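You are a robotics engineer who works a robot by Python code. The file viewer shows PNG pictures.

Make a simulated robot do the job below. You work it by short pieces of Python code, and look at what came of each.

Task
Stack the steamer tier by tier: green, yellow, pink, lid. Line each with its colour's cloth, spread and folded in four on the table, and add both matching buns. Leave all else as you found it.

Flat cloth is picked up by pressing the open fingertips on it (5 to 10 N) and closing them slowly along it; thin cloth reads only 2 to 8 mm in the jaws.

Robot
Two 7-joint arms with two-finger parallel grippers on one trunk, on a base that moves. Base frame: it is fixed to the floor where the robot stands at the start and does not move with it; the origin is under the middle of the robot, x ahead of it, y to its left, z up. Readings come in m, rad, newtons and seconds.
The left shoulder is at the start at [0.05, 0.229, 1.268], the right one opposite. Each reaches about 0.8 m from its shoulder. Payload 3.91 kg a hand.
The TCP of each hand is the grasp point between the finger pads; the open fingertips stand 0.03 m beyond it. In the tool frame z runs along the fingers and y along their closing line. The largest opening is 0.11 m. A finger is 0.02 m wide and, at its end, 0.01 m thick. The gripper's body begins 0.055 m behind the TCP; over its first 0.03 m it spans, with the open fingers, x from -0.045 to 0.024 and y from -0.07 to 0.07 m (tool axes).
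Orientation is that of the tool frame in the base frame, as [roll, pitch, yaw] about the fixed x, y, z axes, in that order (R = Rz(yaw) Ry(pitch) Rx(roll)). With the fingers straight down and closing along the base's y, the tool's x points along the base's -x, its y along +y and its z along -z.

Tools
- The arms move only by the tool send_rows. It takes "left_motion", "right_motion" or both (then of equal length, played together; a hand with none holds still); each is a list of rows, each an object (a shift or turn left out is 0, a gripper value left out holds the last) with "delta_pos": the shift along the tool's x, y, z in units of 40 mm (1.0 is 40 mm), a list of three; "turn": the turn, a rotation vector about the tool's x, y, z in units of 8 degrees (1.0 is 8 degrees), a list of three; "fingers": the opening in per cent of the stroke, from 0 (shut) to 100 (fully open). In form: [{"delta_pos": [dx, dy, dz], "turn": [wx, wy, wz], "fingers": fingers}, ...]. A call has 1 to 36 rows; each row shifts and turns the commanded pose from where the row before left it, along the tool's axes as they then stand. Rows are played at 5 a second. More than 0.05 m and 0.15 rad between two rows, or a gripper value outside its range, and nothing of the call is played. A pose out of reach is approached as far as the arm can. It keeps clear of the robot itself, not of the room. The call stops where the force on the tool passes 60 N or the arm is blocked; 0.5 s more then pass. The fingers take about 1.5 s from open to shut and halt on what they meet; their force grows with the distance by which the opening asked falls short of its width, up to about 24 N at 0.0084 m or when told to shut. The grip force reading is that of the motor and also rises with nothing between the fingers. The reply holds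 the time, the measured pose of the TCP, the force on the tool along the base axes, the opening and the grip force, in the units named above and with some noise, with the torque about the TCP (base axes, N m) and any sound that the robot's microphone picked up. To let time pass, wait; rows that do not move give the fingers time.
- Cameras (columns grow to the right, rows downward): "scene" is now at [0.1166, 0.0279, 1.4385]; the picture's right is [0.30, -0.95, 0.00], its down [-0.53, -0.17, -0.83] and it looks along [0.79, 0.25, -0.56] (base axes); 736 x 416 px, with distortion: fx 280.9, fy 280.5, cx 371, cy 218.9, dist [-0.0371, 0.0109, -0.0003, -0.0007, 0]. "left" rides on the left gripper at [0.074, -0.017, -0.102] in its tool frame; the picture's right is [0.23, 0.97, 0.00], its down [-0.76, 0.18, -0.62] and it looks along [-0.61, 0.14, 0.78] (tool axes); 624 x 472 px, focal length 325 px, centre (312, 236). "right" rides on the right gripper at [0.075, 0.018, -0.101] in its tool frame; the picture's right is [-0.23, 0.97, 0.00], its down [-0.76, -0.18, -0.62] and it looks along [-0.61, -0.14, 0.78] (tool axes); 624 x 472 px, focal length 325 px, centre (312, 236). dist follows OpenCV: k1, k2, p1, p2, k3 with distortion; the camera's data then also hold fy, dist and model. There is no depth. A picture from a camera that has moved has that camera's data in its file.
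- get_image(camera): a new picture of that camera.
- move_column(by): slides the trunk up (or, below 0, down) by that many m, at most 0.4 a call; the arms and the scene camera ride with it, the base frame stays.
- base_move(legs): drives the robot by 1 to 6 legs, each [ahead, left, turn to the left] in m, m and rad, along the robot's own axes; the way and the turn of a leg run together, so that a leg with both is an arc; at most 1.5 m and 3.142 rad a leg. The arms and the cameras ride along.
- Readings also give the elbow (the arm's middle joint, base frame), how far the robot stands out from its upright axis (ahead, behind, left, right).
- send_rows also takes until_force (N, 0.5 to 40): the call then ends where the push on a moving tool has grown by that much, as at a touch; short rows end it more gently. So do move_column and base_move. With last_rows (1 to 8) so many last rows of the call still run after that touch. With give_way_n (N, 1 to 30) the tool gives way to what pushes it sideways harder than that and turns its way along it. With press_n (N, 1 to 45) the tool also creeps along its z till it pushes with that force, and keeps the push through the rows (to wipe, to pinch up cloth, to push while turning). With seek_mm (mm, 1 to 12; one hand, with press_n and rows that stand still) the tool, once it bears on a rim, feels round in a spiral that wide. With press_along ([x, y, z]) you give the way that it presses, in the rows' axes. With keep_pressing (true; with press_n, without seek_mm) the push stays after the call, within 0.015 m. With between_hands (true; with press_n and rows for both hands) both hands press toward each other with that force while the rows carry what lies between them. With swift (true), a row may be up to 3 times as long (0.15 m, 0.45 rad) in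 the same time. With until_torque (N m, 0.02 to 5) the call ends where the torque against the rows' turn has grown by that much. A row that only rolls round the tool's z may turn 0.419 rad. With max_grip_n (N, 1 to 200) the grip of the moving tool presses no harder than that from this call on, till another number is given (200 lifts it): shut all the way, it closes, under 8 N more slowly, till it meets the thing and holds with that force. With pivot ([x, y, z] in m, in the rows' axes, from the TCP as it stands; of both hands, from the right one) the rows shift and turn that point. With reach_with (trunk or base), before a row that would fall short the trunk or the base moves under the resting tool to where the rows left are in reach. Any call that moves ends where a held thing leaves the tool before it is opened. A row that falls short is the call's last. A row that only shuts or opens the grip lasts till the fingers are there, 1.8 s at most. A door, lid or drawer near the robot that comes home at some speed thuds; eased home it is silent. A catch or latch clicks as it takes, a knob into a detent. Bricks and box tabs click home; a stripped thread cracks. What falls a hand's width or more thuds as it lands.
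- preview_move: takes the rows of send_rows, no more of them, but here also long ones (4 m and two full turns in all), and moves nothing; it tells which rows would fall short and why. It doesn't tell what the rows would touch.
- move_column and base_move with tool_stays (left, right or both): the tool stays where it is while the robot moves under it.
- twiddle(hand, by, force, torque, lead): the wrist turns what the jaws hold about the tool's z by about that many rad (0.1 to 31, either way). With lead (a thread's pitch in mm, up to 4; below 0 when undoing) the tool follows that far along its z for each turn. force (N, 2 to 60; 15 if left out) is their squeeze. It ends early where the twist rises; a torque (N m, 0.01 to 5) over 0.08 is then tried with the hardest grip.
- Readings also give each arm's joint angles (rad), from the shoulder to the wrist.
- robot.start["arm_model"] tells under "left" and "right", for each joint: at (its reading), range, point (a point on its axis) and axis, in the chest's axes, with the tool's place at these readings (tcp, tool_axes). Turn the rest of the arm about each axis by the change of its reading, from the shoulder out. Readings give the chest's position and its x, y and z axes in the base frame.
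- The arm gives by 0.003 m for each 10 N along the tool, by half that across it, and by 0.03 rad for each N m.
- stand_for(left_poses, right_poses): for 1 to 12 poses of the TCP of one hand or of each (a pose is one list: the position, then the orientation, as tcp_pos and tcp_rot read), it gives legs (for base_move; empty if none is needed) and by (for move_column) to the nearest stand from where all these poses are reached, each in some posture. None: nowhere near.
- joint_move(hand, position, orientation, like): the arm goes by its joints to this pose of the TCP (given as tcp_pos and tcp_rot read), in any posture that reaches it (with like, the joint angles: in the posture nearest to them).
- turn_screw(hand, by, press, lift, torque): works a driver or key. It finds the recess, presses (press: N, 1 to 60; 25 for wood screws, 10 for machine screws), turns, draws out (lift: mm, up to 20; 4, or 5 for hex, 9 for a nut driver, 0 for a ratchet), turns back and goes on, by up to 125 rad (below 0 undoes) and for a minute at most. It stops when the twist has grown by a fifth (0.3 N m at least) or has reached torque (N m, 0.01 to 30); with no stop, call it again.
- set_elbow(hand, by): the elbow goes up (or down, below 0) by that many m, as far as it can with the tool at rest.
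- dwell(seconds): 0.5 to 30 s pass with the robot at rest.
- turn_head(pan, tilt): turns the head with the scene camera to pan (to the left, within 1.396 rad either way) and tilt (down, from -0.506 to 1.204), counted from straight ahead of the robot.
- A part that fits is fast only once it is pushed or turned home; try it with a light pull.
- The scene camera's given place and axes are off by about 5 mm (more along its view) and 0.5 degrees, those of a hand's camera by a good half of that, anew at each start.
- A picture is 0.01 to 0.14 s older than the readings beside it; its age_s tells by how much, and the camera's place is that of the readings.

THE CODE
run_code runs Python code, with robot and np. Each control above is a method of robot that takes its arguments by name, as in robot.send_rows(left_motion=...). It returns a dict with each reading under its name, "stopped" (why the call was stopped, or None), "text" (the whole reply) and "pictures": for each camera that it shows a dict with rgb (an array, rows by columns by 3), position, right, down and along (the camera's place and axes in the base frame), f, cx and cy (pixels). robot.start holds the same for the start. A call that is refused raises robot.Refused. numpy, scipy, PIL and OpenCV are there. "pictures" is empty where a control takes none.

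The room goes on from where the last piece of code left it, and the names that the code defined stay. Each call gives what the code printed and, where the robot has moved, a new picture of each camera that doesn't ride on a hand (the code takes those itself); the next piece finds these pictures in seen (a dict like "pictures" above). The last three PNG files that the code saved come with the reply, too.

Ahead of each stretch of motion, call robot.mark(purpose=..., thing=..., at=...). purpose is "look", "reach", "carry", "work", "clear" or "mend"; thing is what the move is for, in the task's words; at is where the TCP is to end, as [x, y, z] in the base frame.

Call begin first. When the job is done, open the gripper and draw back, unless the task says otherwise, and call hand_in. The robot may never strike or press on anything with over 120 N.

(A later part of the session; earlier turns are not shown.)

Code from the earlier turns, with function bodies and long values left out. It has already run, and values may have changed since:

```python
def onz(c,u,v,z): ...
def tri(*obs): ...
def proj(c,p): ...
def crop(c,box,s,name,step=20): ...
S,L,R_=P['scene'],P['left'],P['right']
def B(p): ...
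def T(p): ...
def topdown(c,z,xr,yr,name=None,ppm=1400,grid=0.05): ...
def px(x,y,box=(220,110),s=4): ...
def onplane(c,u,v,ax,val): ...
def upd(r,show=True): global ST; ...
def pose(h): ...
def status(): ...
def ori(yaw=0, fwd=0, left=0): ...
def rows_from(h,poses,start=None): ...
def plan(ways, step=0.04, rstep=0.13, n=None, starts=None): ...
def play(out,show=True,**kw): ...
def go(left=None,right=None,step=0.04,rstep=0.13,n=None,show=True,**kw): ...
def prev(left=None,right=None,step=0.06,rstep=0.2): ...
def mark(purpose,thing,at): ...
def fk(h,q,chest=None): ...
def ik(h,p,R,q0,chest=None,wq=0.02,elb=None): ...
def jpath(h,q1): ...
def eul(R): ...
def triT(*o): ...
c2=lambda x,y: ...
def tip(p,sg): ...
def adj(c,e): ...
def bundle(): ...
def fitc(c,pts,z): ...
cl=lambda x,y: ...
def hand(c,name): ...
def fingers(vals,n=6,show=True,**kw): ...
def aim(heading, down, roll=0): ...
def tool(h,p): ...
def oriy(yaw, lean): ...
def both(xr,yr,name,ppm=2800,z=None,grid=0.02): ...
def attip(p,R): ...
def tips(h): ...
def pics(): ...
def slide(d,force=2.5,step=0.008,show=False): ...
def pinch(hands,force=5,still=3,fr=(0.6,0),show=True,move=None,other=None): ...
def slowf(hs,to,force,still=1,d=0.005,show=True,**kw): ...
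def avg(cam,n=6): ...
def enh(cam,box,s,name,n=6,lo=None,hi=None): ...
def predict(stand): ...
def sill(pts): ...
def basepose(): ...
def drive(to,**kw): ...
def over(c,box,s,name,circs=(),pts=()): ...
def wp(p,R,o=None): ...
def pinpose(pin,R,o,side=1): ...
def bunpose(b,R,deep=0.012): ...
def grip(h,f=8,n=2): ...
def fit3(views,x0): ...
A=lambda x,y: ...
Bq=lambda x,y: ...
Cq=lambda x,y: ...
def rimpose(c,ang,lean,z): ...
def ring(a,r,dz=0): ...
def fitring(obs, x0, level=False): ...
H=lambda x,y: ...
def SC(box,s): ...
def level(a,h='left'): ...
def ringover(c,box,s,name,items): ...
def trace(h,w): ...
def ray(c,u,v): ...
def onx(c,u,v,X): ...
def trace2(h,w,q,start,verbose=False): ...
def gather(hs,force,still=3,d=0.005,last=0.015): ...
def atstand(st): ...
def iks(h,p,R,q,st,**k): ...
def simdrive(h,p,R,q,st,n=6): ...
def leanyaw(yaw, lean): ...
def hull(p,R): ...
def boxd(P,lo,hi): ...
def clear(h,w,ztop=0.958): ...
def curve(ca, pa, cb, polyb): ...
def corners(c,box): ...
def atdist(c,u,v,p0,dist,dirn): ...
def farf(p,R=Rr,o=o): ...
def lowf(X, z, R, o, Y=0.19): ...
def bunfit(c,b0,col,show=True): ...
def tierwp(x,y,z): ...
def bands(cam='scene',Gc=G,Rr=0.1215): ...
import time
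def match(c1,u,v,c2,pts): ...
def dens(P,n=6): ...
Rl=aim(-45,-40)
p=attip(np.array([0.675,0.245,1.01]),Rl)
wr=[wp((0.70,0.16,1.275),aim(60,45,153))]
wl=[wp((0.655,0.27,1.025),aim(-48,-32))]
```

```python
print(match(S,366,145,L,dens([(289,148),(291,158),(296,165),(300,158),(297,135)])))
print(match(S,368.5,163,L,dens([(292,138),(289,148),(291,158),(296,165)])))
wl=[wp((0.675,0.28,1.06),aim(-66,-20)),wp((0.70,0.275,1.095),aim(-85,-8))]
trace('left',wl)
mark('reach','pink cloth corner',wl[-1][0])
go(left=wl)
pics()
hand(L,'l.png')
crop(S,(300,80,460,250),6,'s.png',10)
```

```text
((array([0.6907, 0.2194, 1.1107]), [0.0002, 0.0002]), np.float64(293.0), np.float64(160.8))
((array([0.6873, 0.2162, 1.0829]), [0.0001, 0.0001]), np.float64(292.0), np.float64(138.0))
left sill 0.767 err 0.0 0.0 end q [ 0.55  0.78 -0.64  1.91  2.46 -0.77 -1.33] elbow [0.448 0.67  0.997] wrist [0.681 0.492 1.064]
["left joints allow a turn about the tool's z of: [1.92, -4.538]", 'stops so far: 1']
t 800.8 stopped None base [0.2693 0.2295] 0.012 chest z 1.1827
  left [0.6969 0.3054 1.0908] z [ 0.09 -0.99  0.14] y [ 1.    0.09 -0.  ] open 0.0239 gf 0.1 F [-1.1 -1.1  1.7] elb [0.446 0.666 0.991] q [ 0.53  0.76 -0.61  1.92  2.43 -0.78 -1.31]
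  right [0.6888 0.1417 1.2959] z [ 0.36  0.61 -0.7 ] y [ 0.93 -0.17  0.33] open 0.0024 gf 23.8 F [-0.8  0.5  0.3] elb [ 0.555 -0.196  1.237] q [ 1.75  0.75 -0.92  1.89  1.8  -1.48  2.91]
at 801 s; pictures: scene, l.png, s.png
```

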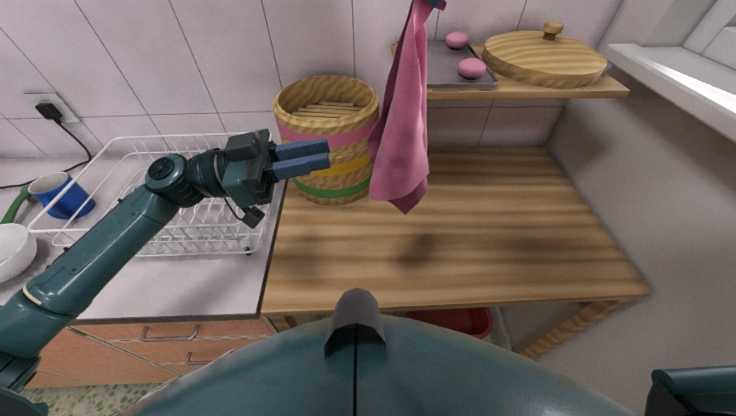

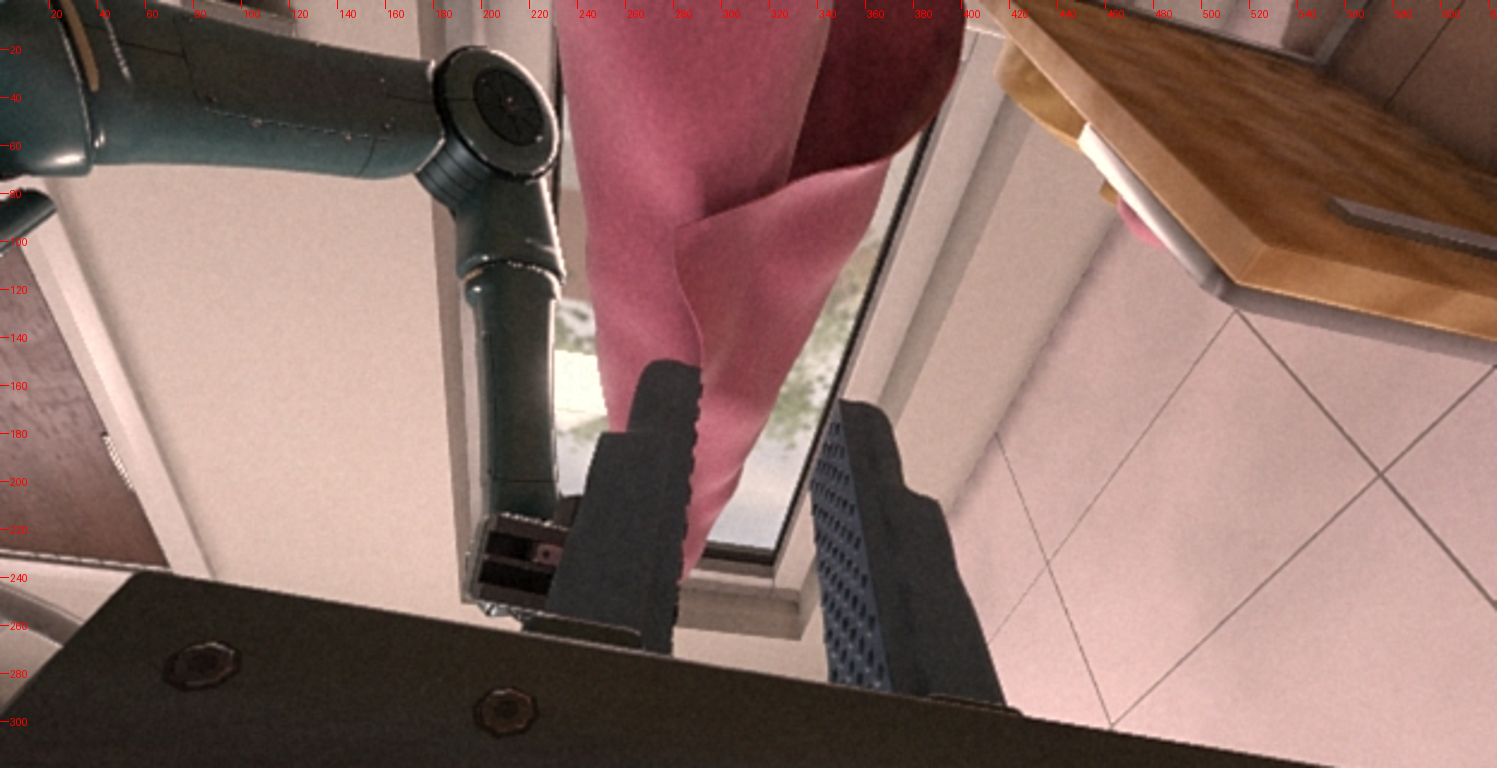

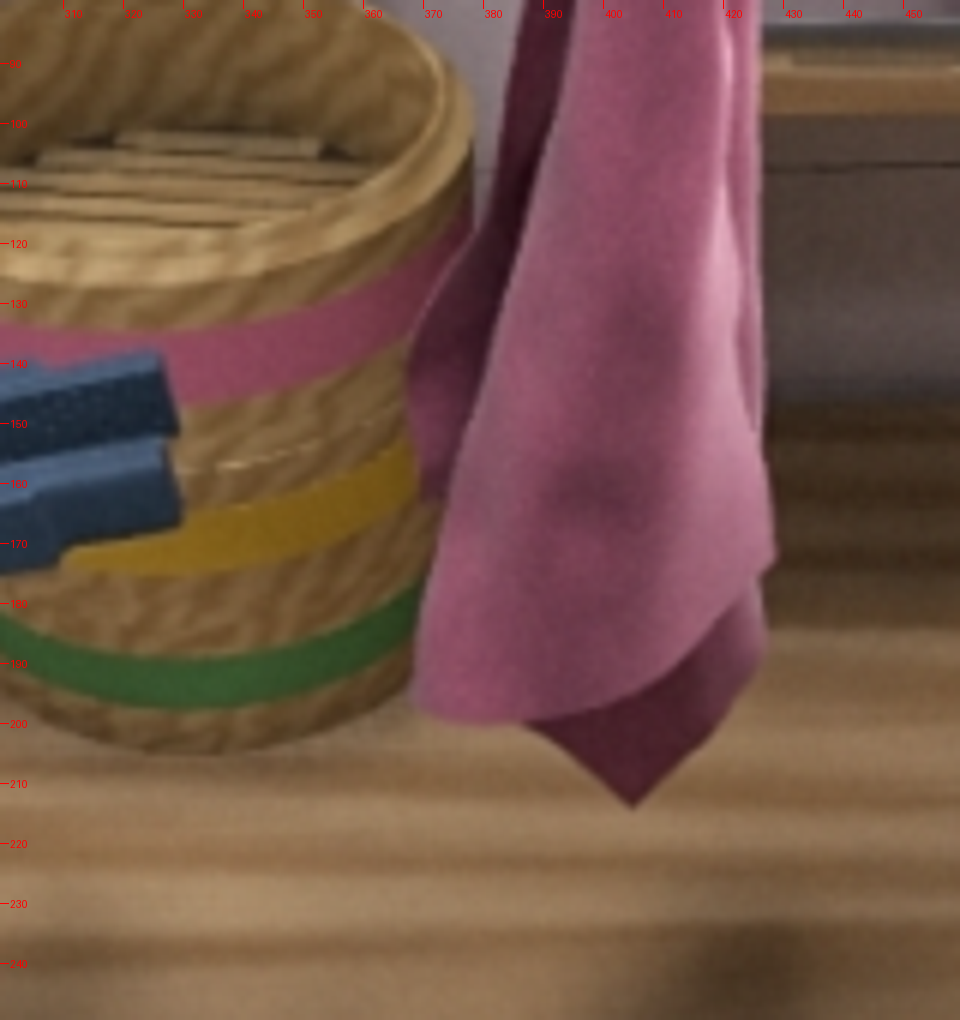

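```python
pics();L1=L
crop(L,(240,30,410,200),5,'l.png',10)
Se=dens([(384,80),(381,100),(379,116),(373,126),(368.5,135),(367,143),(368,152),(370,163)])
for u,v in[(281,94),(281,110),(286,126),(291,142),(292,155)]: print(u,v,match(L,u,v,S,Se))
for u,v in[(300,87),(330,74),(368,66)]: print(u,v,T(onz(L,u,v,1.08)),T(onz(L,u,v,1.07)))
```

```text
281 94 ((array([0.682 , 0.2142, 1.0859]), [0.0003, 0.0003]), np.float64(370.0), np.float64(163.0))
281 110 ((array([0.6829, 0.2156, 1.0937]), [0.0005, 0.0005]), np.float64(369.2), np.float64(158.6))
286 126 ((array([0.6878, 0.2169, 1.1032]), [0.0004, 0.0004]), np.float64(367.8), np.float64(150.2))
291 142 ((array([0.6923, 0.218 , 1.1121]), [0.0001, 0.0001]), np.float64(367.0), np.float64(143.0))
292 155 ((array([0.695 , 0.2158, 1.1226]), [0.0001, 0.0001]), np.float64(368.5), np.float64(135.0))
300 87 [0.6916 0.2133 1.08  ] [0.6888 0.2375 1.07  ]
330 74 [0.7118 0.1847 1.08  ] [0.7063 0.2127 1.07  ]
368 66 [0.7429 0.1542 1.08  ] [0.7333 0.1862 1.07  ]
at 801 s; pictures: l.png
```

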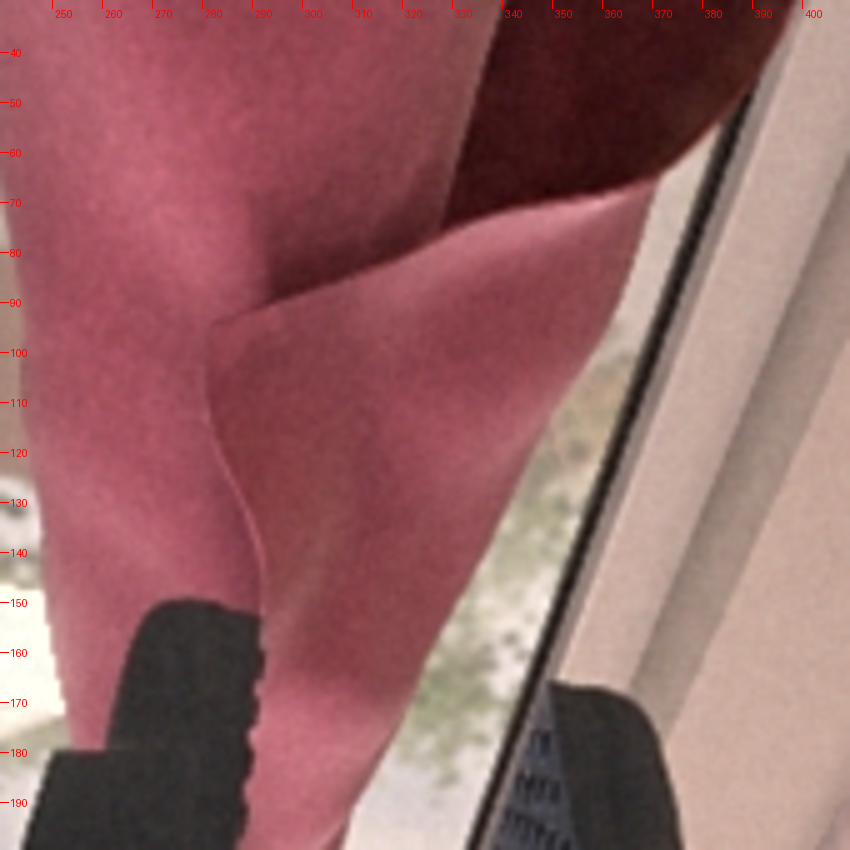

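```python
Rl=aim(-48,-8)
def ay(a,y,z,R=None):
    R=Rl if R is None else R
    d=R[:,2].copy();d[2]=0;d/=np.linalg.norm(d);e=np.array([-d[1],d[0],0])
    return a*d+y*e+np.array([0,0,z])
wl=[wp((0.68,0.262,1.105),aim(-65,-8)),wp(ay(0.277,0.666,1.113),Rl)]
trace('left',wl);prev(left=wl)
mark('reach','pink cloth corner',wl[-1][0])
go(left=wl)
pics()
hand(L,'l.png')
crop(S,(320,90,420,210),9,'s.png',10)
```

```text
left sill 0.73 err 0.0 0.0 end q [ 0.87  0.92 -1.29  2.44  2.58  0.58 -1.58] elbow [0.473 0.695 1.055] wrist [0.535 0.402 1.082]
every row is in reach
["left joints allow a turn about the tool's z of: [2.269, -4.887]", 'stops so far: 1']
t 802.5 stopped None base [0.2693 0.2295] 0.012 chest z 1.1829
  left [0.6609 0.2612 1.1085] z [ 0.66 -0.74  0.14] y [0.74 0.67 0.01] open 0.0239 gf 0.0 F [-0.2 -1.2  2.3] elb [0.49  0.698 1.087] q [ 1.06  0.93 -1.5   2.44  2.48  0.65 -1.41]
  right [0.6889 0.1415 1.2966] z [ 0.36  0.61 -0.7 ] y [ 0.93 -0.17  0.33] open 0.0024 gf 24.6 F [-0.5  0.4  0. ] elb [ 0.555 -0.196  1.237] q [ 1.75  0.75 -0.92  1.89  1.8  -1.48  2.91]
at 803 s; pictures: scene, l.png, s.png
```

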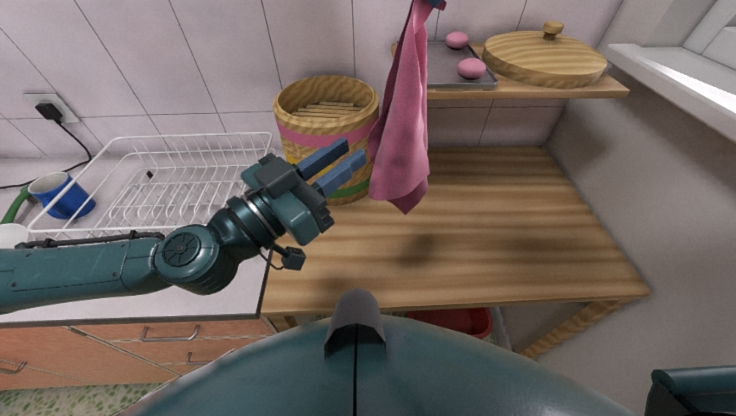

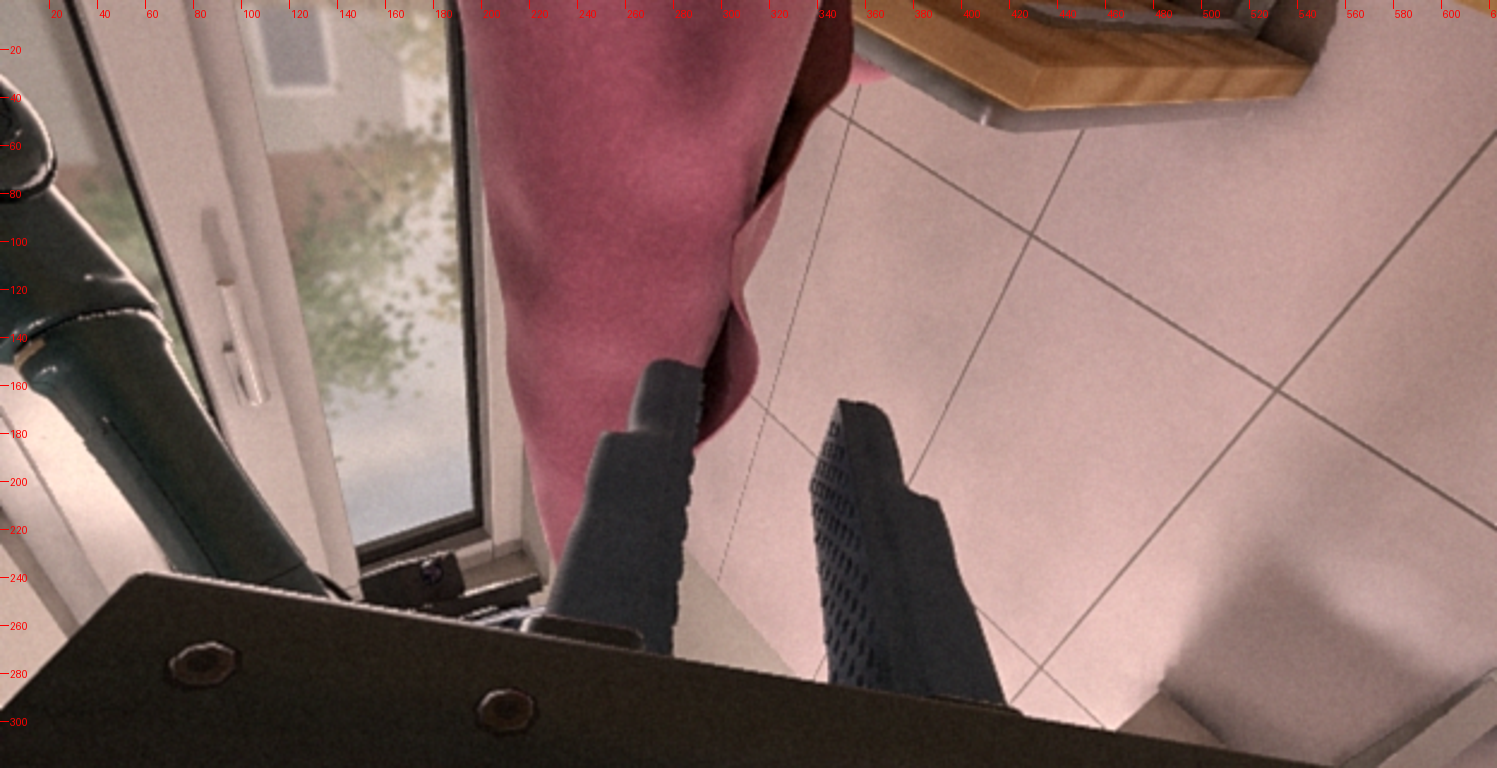

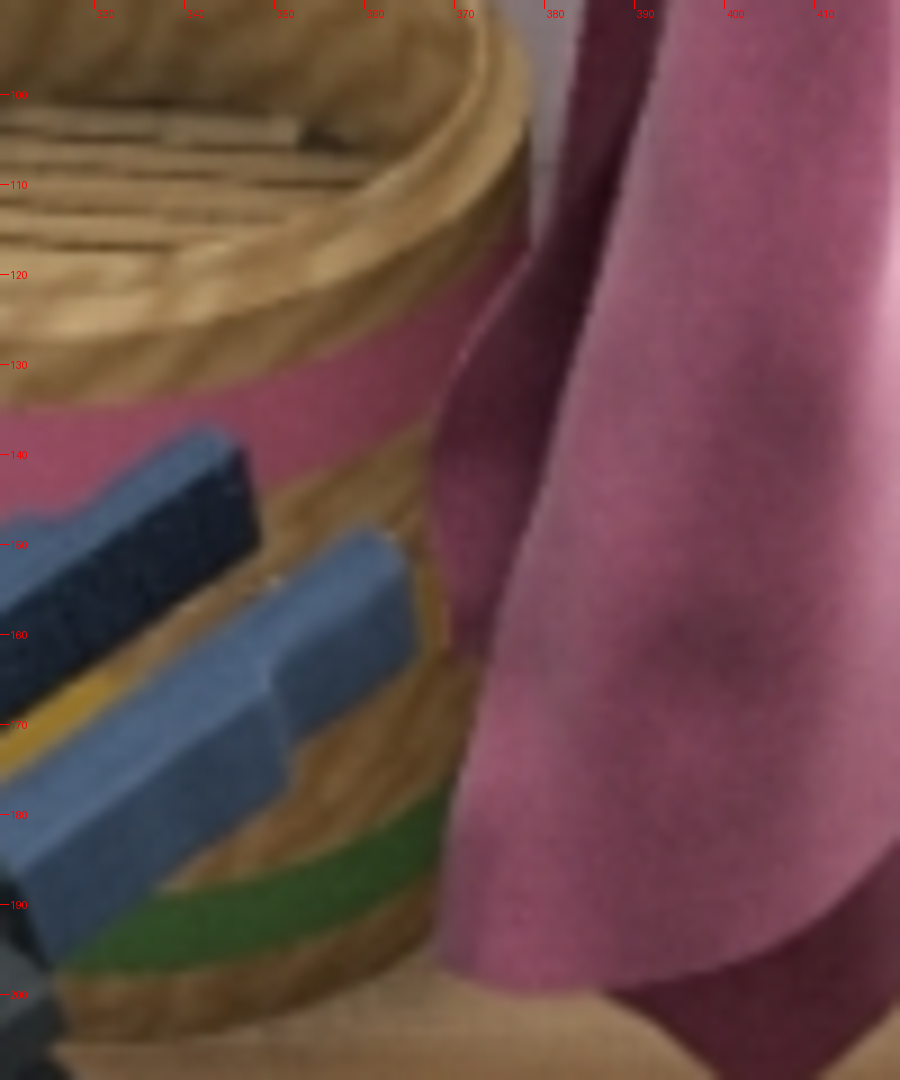

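```python
p,R=pose('left');t=tips('left')
Le=dens([(305,97),(304,110),(306,122),(311,134),(315,148),(314,160),(305,174),(290,187)])
def tl(x): return (R.T@(x-t)).round(4)
x,e=triT((L1,281,94),(L,305,97));print('C1',x,e,tl(x))
for u,v in[(281,110),(286,126),(291,142),(292,152)]:
    (x,e),a,b=match(L1,u,v,L,Le);print(u,v,x,e,a,b,tl(x))
# inner layer silhouette at the depth of the flap edge
for u,v in[(304,122),(298,140),(293,153)]:
    o,d=ray(L,u,v);o=T(o);d=T(d)
    for zz in(0.022,0.035):
        s=(zz-R[:,2]@(o-t))/(R[:,2]@d);print(u,v,tl(o+s*d))
```

```text
C1 [0.6815 0.2204 1.0825] [0.0004, 0.0004] [ 0.0319 -0.0122  0.01  ]
281 110 [0.6828 0.2218 1.091 ] [0.0001, 0.0001] 305.2 117.2 [ 0.0234 -0.0102  0.011 ]
286 126 [0.687  0.2238 1.099 ] [0.0, 0.0] 311.0 134.0 [ 0.0157 -0.0058  0.0135]
291 142 [0.6915 0.2247 1.1083] [0.0002, 0.0002] 314.8 150.4 [ 0.0068 -0.0017  0.0171]
292 152 [0.6935 0.2242 1.1151] [0.0, 0.0] 314.0 160.0 [ 0.0003 -0.0006  0.0197]
304 122 [ 0.0175 -0.0096  0.022 ]
304 122 [ 0.013  -0.0089  0.035 ]
298 140 [ 0.008  -0.0107  0.022 ]
298 140 [ 0.0027 -0.01    0.035 ]
293 153 [ 0.0006 -0.0118  0.022 ]
293 153 [-0.0054 -0.0112  0.035 ]
at 803 s; pictures: none, as the robot has not moved
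```

```python
def tt(h,d,R=None):
    p,R0=pose(h);return tips(h)+R0@np.array(d)
wl=[wp(tt('left',(-0.001,0.0065,0.008)),Rl),wp(tt('left',(-0.001,0.007,0.038)),Rl)]
go(left=wl,step=0.008)
pics()
hand(L,'l.png')
crop(S,(320,90,420,210),9,'s.png',10)
```

```text
["left joints allow a turn about the tool's z of: [2.443, -4.887]", 'stops so far: 1']
t 804.4 stopped None base [0.2693 0.2295] 0.01 chest z 1.1829
  left [0.6912 0.238  1.1151] z [ 0.66 -0.74  0.13] y [ 0.74  0.67 -0.  ] open 0.0239 gf 0.1 F [-0.1 -0.6  2.2] elb [0.52  0.675 1.09 ] q [ 1.14  0.82 -1.5   2.33  2.57  0.65 -1.43]
  right [0.689  0.1413 1.2965] z [ 0.36  0.61 -0.7 ] y [ 0.93 -0.17  0.33] open 0.0024 gf 24.2 F [-0.3  0.5  0. ] elb [ 0.555 -0.196  1.237] q [ 1.75  0.75 -0.92  1.89  1.8  -1.48  2.91]
at 805 s; pictures: scene, l.png, s.png
```

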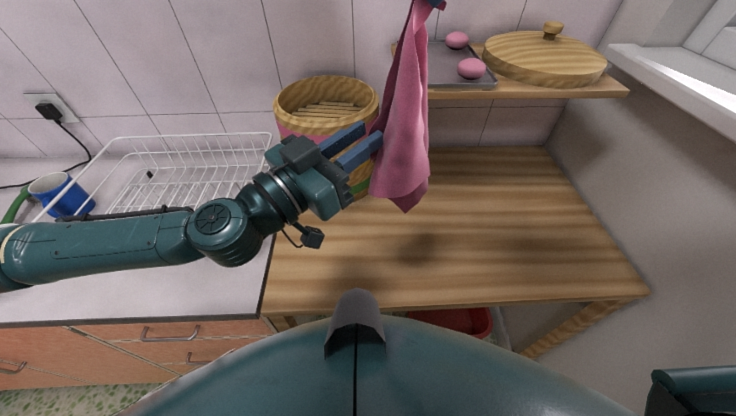

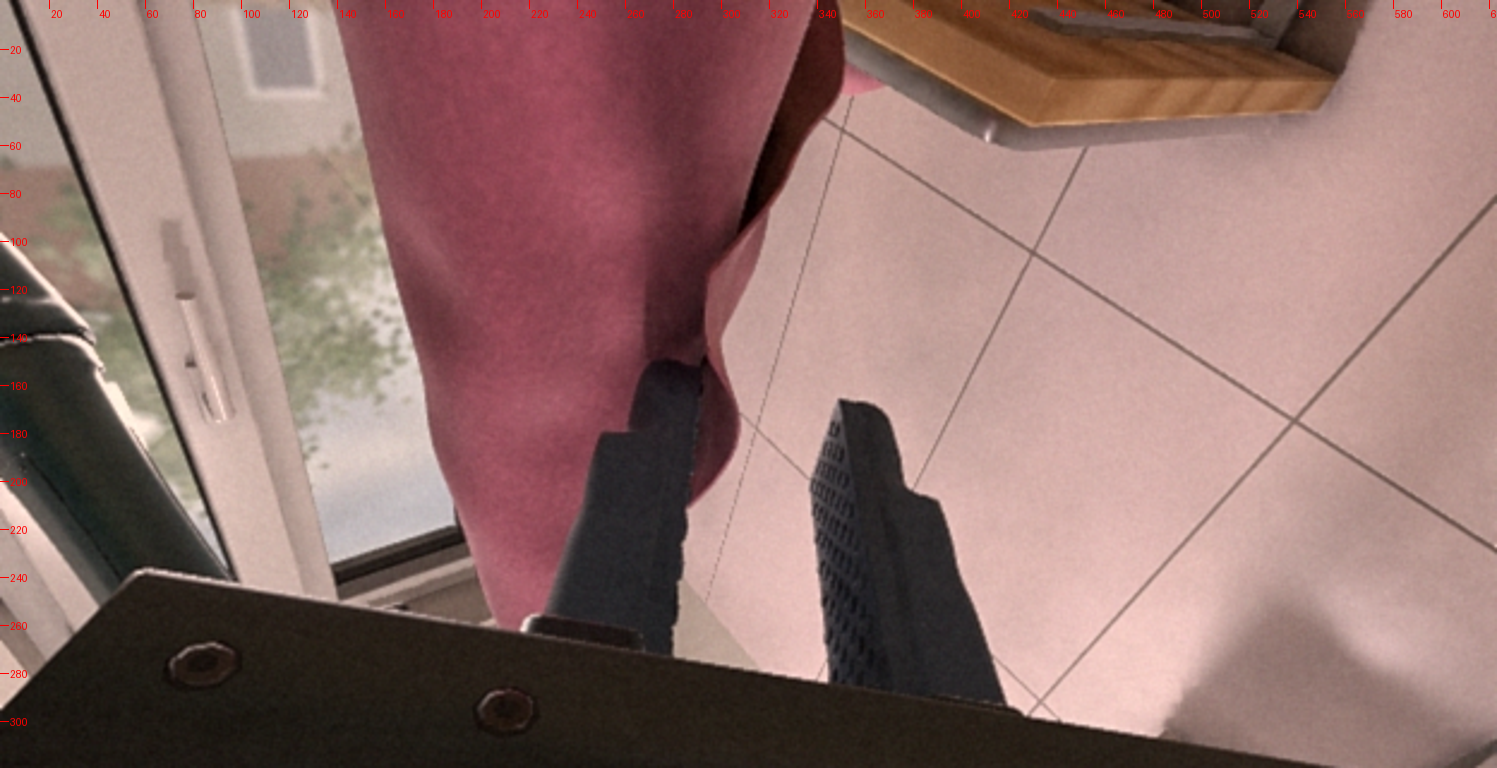

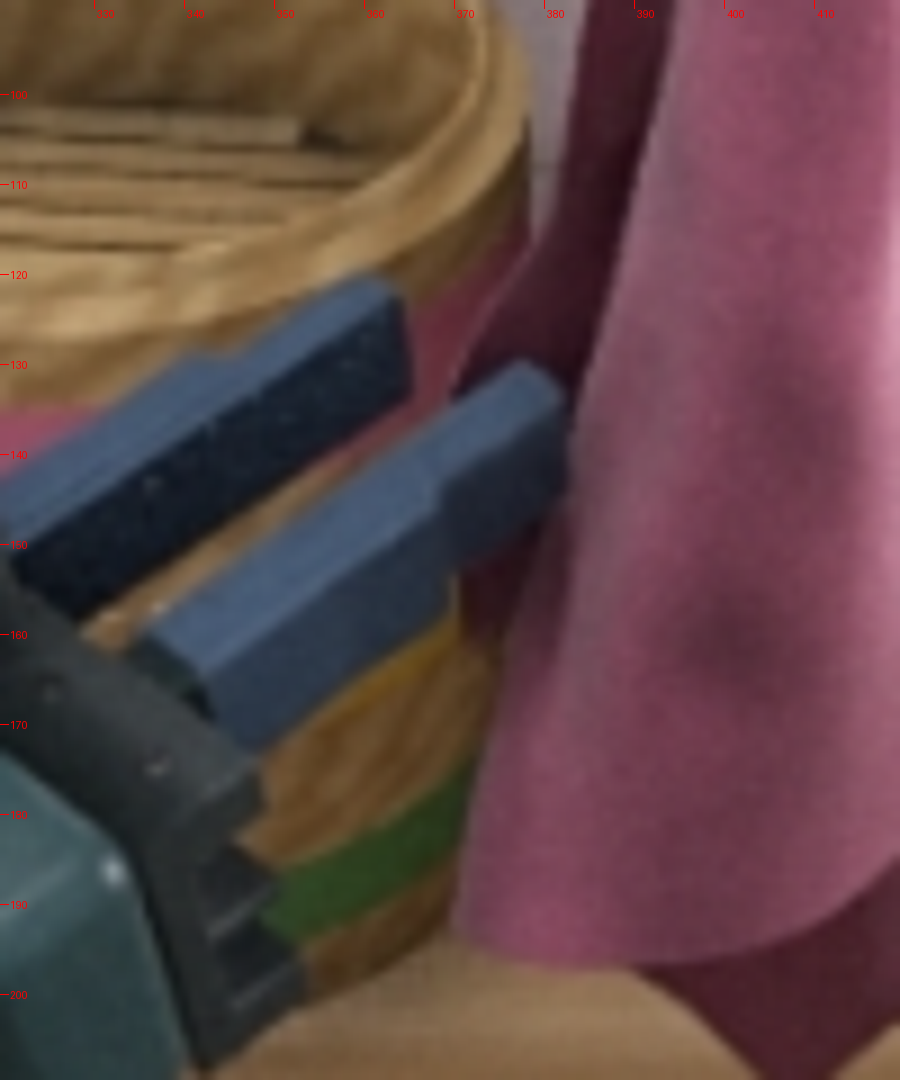

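```python
p,R=pose('left');t=tips('left')
x,e=triT((S,372,161),(L,295,113));print(x,e,tl(x))
wl=[wp(tt('left',(0.008,-0.001,0.007)),Rl),wp(tt('left',(0.021,-0.002,0.008)),Rl)]
go(left=wl,step=0.006)
pics()
hand(L,'l.png')
crop(S,(320,90,420,210),9,'s.png',10)
```

```text
[0.6916 0.2122 1.0837] [0.0015, 0.0015] [ 0.0338 -0.0169 -0.015 ]
["left joints allow a turn about the tool's z of: [2.443, -5.061]", 'stops so far: 1']
t 807.3 stopped None base [0.2693 0.2295] 0.01 chest z 1.1829
  left [0.6965 0.2285 1.0955] z [ 0.66 -0.73  0.14] y [ 0.74  0.67 -0.  ] open 0.0239 gf 0.1 F [ 0.1 -0.6  2.3] elb [0.521 0.664 1.072] q [ 1.07  0.78 -1.49  2.27  2.48  0.64 -1.4 ]
  right [0.689  0.1413 1.2965] z [ 0.36  0.61 -0.7 ] y [ 0.93 -0.17  0.33] open 0.0024 gf 23.8 F [-0.4  0.3  0. ] elb [ 0.555 -0.196  1.237] q [ 1.75  0.75 -0.92  1.89  1.8  -1.48  2.91]
at 808 s; pictures: scene, l.png, s.png
```

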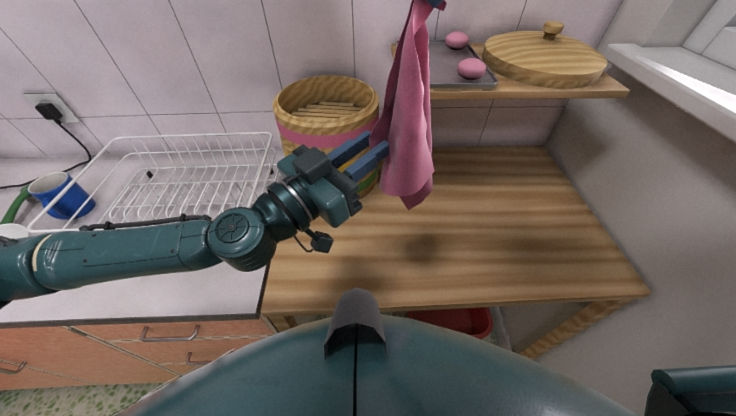

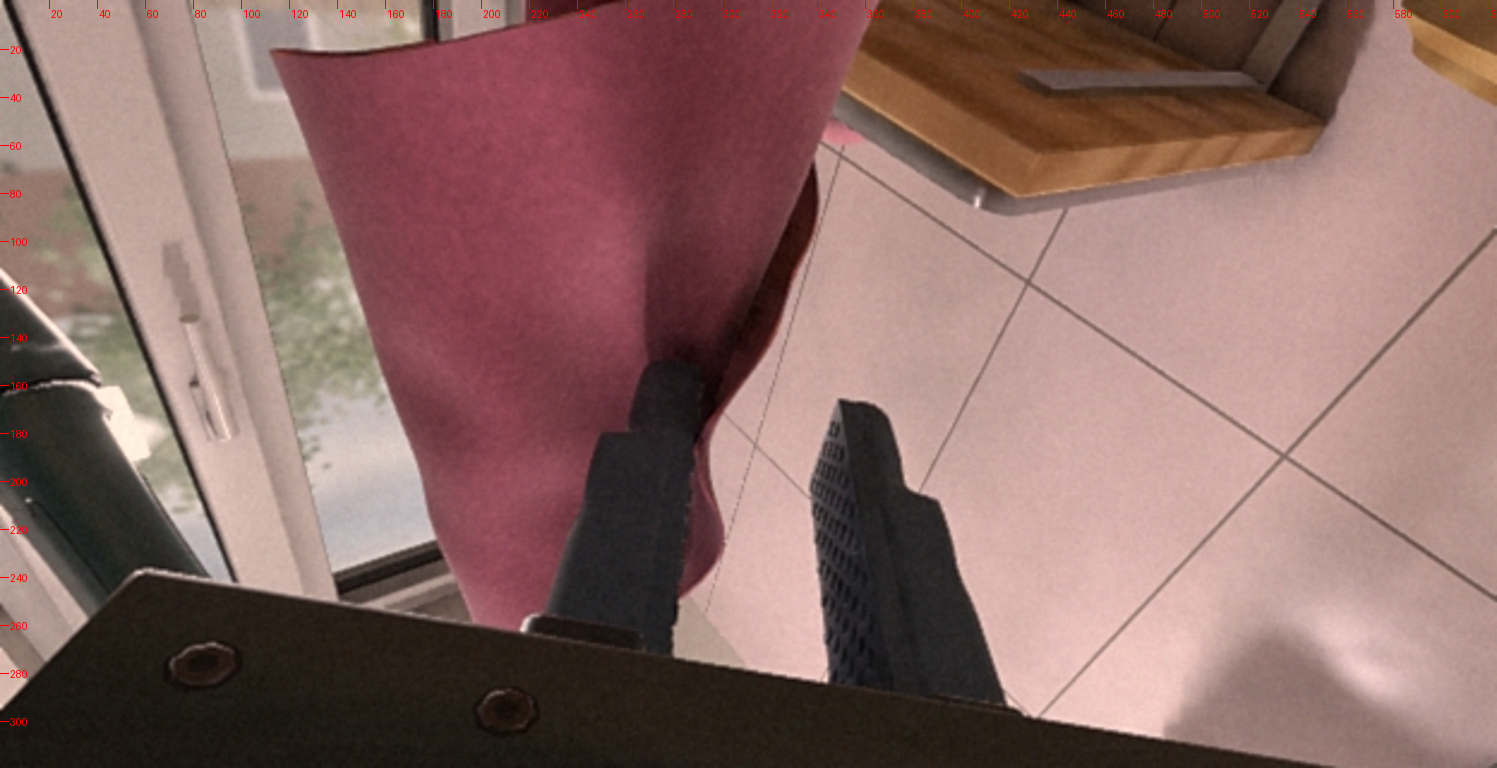

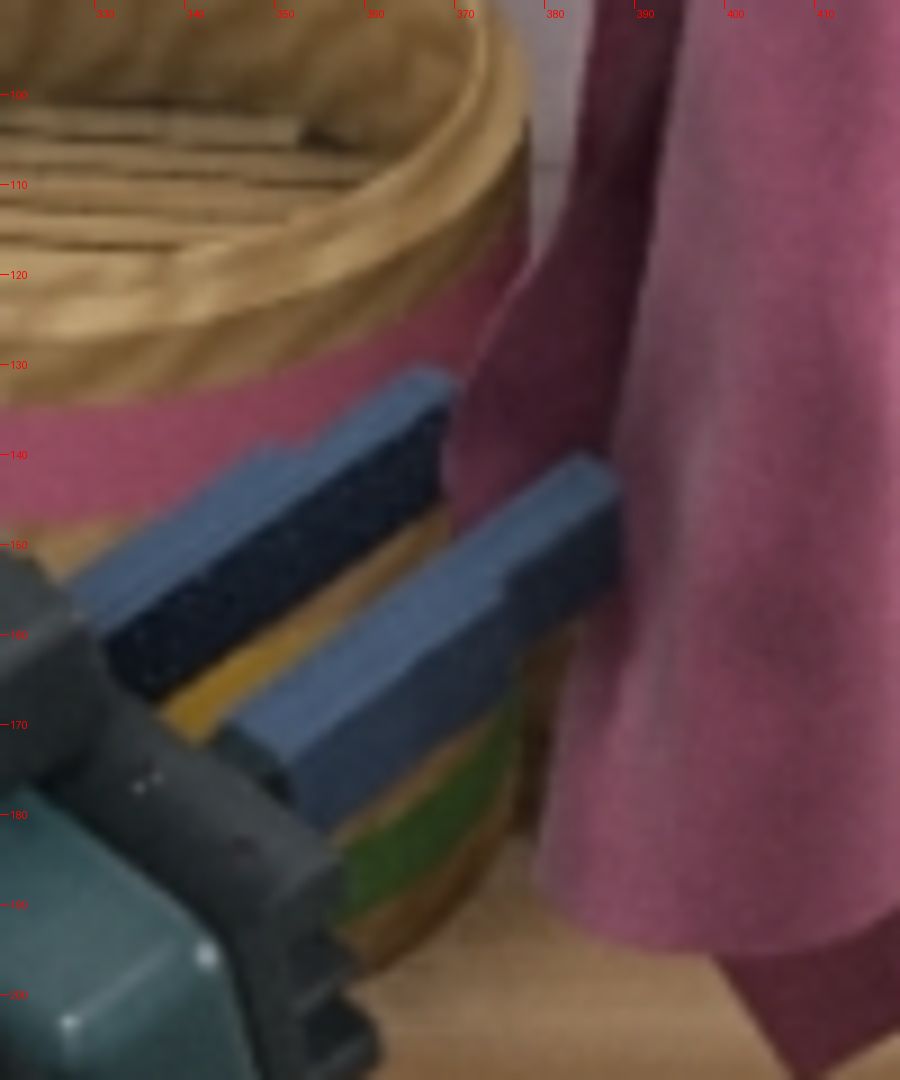

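```python
r=upd(robot.send_rows(left_motion=[{'fingers':0}],max_grip_n=200))
pics()
hand(L,'l.png')
crop(S,(320,90,420,210),9,'s.png',10)
```

```text
t 808.5 stopped None base [0.2693 0.2295] 0.01 chest z 1.1829
  left [0.6967 0.2286 1.0956] z [ 0.66 -0.73  0.14] y [ 0.74  0.67 -0.  ] open 0.0018 gf 23.7 F [-0.  -0.6  2.2] elb [0.521 0.664 1.073] q [ 1.08  0.78 -1.5   2.27  2.48  0.64 -1.4 ]
  right [0.6891 0.1412 1.2964] z [ 0.36  0.61 -0.7 ] y [ 0.93 -0.17  0.33] open 0.0024 gf 23.8 F [-0.3  0.4  0. ] elb [ 0.555 -0.196  1.237] q [ 1.75  0.75 -0.92  1.89  1.8  -1.48  2.91]
at 809 s; pictures: scene, l.png, s.png
```

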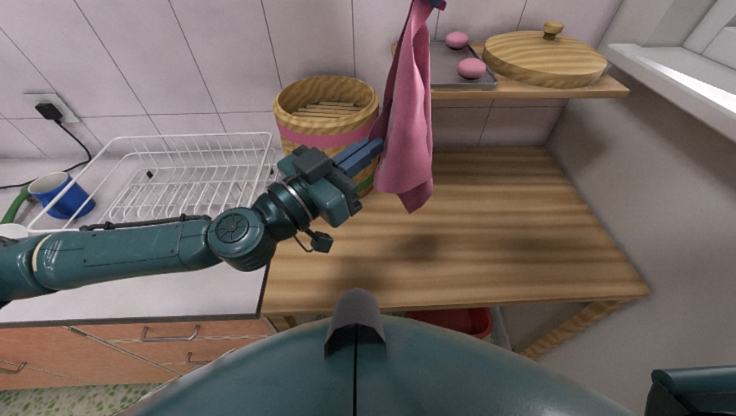

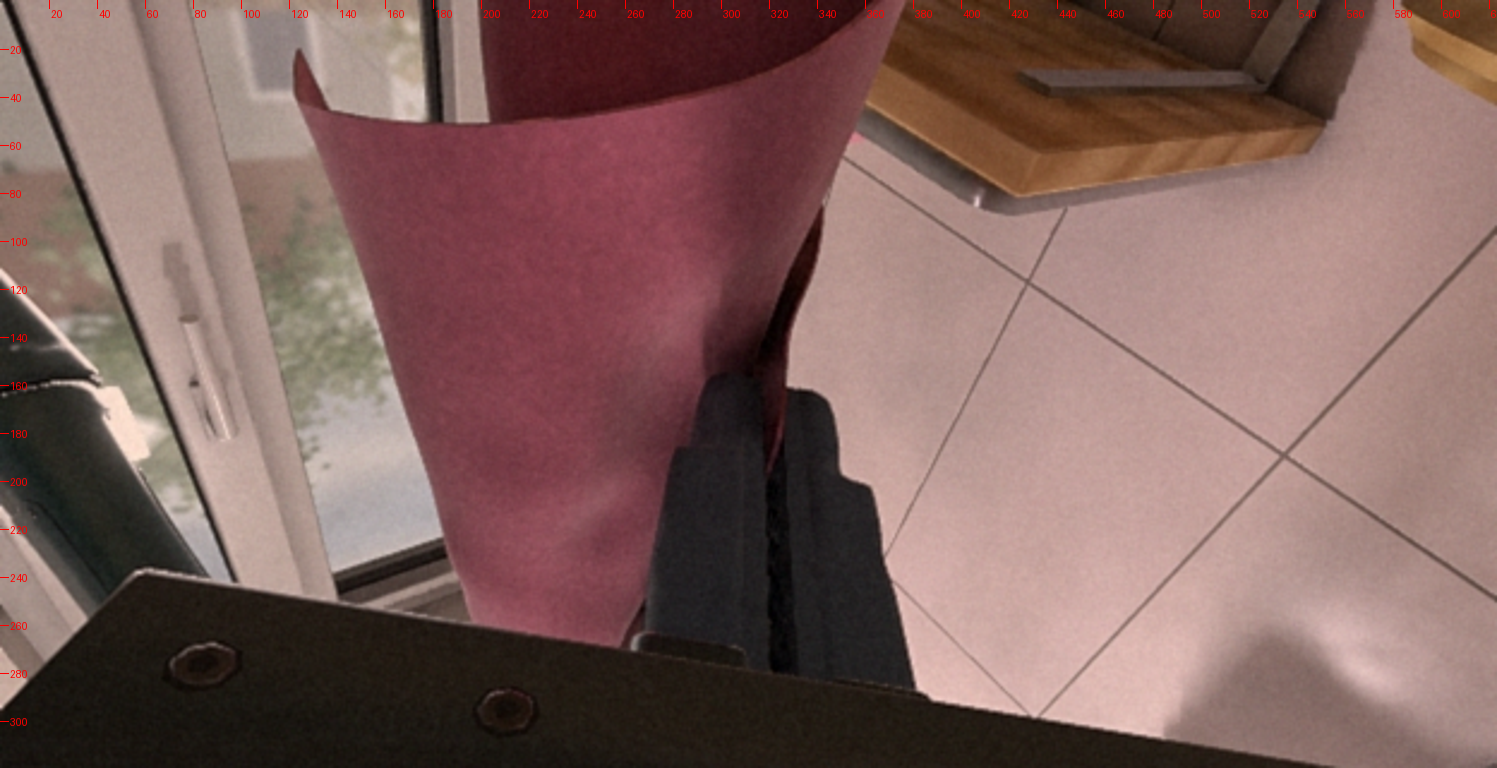

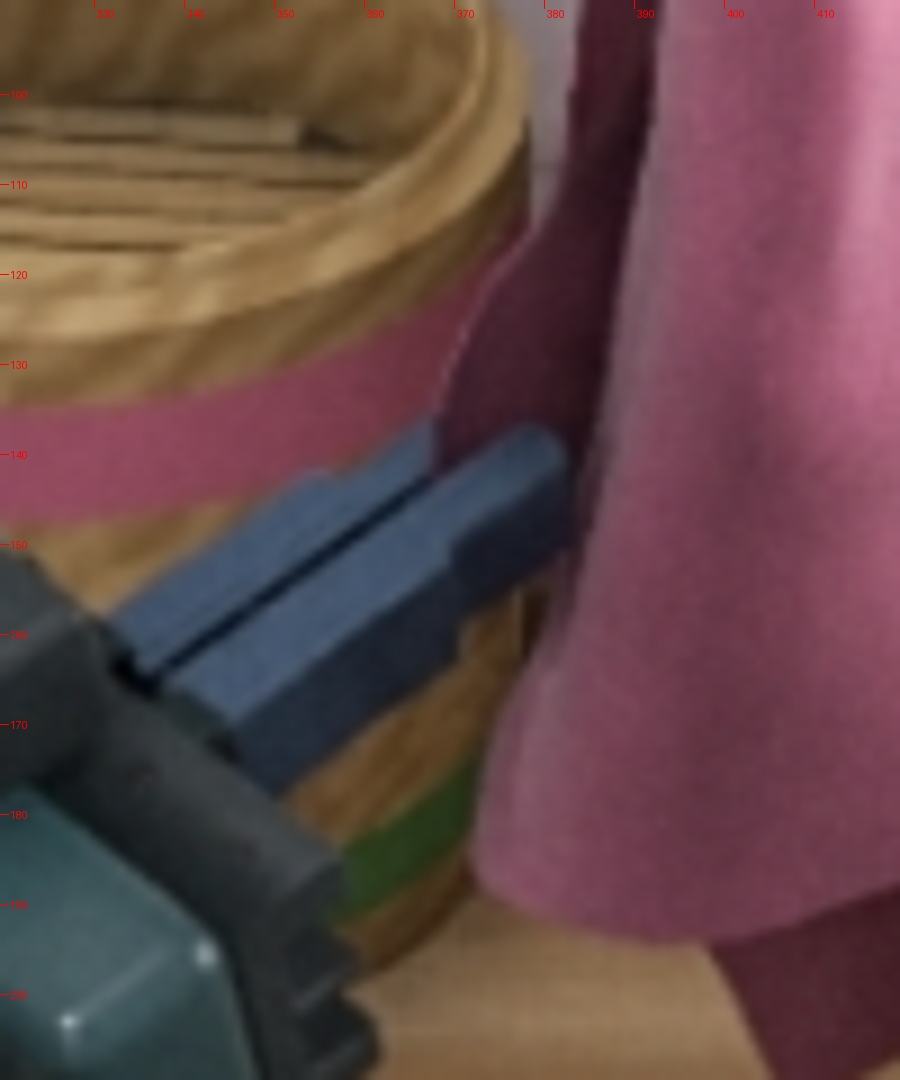

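```python
wl=[wp((0.70,0.265,1.115),aim(-62,12)),wp((0.68,0.32,1.13),aim(-78,35)),wp((0.665,0.35,1.15),aim(-88,55))]
wr=[wp((0.69,0.158,1.25),aim(70,42,160)),wp((0.675,0.165,1.205),aim(80,38,168)),wp((0.665,0.178,1.15),aim(90,35,175))]
trace('left',wl);trace('right',wr);prev(left=wl,right=wr)
def sep(wl,wr,**k):
    o=plan({'left':wl,'right':wr},**k)
    return np.array([np.linalg.norm((a[0]+0.03*a[1][:,2])-(b[0]+0.03*b[1][:,2])) for a,b in zip(o['left'],o['right'])]).round(3)
print(sep(wl,wr))
```

```text
left sill 0.712 err 0.0 0.0 end q [ 2.65  0.78 -2.44  1.95  2.73 -0.97 -0.98] elbow [0.435 0.67  1.378] wrist [0.661 0.476 1.33 ]
right sill 0.101 err 0.0 0.0 end q [ 1.26  0.89 -0.87  2.03  2.01 -1.2   2.61] elbow [ 0.527 -0.227  1.133] wrist [ 0.665 -0.002  1.276]
every row is in reach
[0.18  0.177 0.174 0.173 0.172 0.172 0.173 0.172 0.172 0.171 0.171 0.172]
at 812 s; pictures: scene
```

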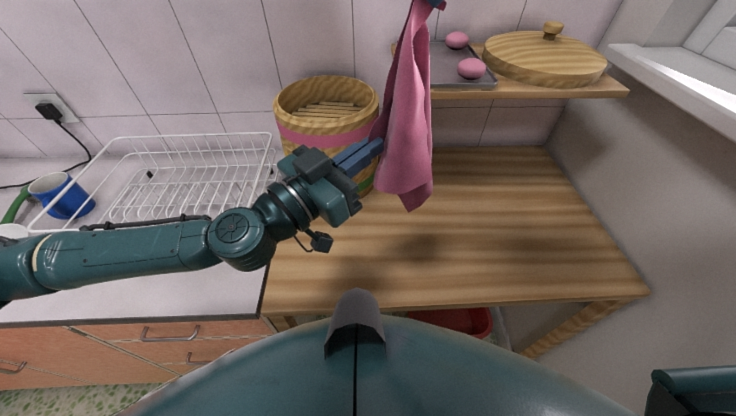

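```python
mark('work','pink cloth: spread',wl[-1][0])
upd(robot.set_elbow(hand='right',by=-0.11))
wr=[wp((0.69,0.158,1.25),aim(70,42,150)),wp((0.675,0.165,1.205),aim(80,38,150)),wp((0.665,0.178,1.15),aim(90,35,150))]
trace('right',wr);prev(left=wl,right=wr)
```

```text
t 813.8 stopped None base [0.2693 0.2295] 0.01 chest z 1.1812
  left [0.6967 0.2285 1.0954] z [ 0.66 -0.74  0.14] y [ 0.74  0.67 -0.  ] open 0.0018 gf 23.8 F [ 0.2 -0.4  2. ] elb [0.521 0.664 1.072] q [ 1.08  0.78 -1.49  2.28  2.49  0.64 -1.41]
  right [0.6901 0.1415 1.296 ] z [ 0.35  0.61 -0.71] y [ 0.93 -0.17  0.32] open 0.0024 gf 23.9 F [-0.7  0.6  0.5] elb [ 0.618 -0.088  1.152] q [ 1.41  0.32 -0.33  1.88  1.43 -2.02  2.94]
right sill 0.23 err 0.0 0.0 end q [ 0.88  0.32 -0.2   2.03  1.6  -1.84  2.33] elbow [ 0.563 -0.091  1.008] wrist [ 0.665 -0.002  1.276]
every row is in reach
at 814 s; pictures: scene
```

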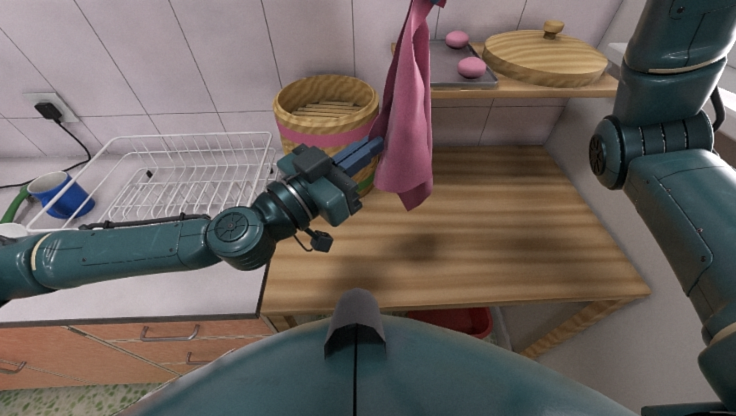

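```python
go(left=wl,right=wr,step=0.025,rstep=0.11)
time.sleep(1.5)
pics()
hand(L,'l.png');hand(R_,'r.png')
crop(S,(220,60,460,300),4.5,'s.png',20)
```

```text
["left joints allow a turn about the tool's z of: [2.443, -4.014]", "right joints allow a turn about the tool's z of: [0.698, -5.236]", 'stops so far: 1']
t 817.4 stopped None base [0.2693 0.2295] 0.01 chest z 1.1823
  left [0.6648 0.3673 1.1747] z [ 0.02 -0.57 -0.82] y [1.   0.03 0.  ] open 0.0018 gf 24.1 F [-0.2 -0.6 -0.4] elb [0.459 0.699 1.318] q [ 2.37  0.93 -2.05  1.95  2.45 -1.11 -0.74]
  right [0.6642 0.1542 1.1677] z [ 0.    0.82 -0.58] y [0.87 0.28 0.41] open 0.0024 gf 23.6 F [-0.6 -0.1  0.3] elb [ 0.553 -0.153  1.042] q [ 0.95  0.55 -0.39  2.04  1.74 -1.6   2.31]
at 818 s; pictures: scene, l.png, r.png, s.png
```

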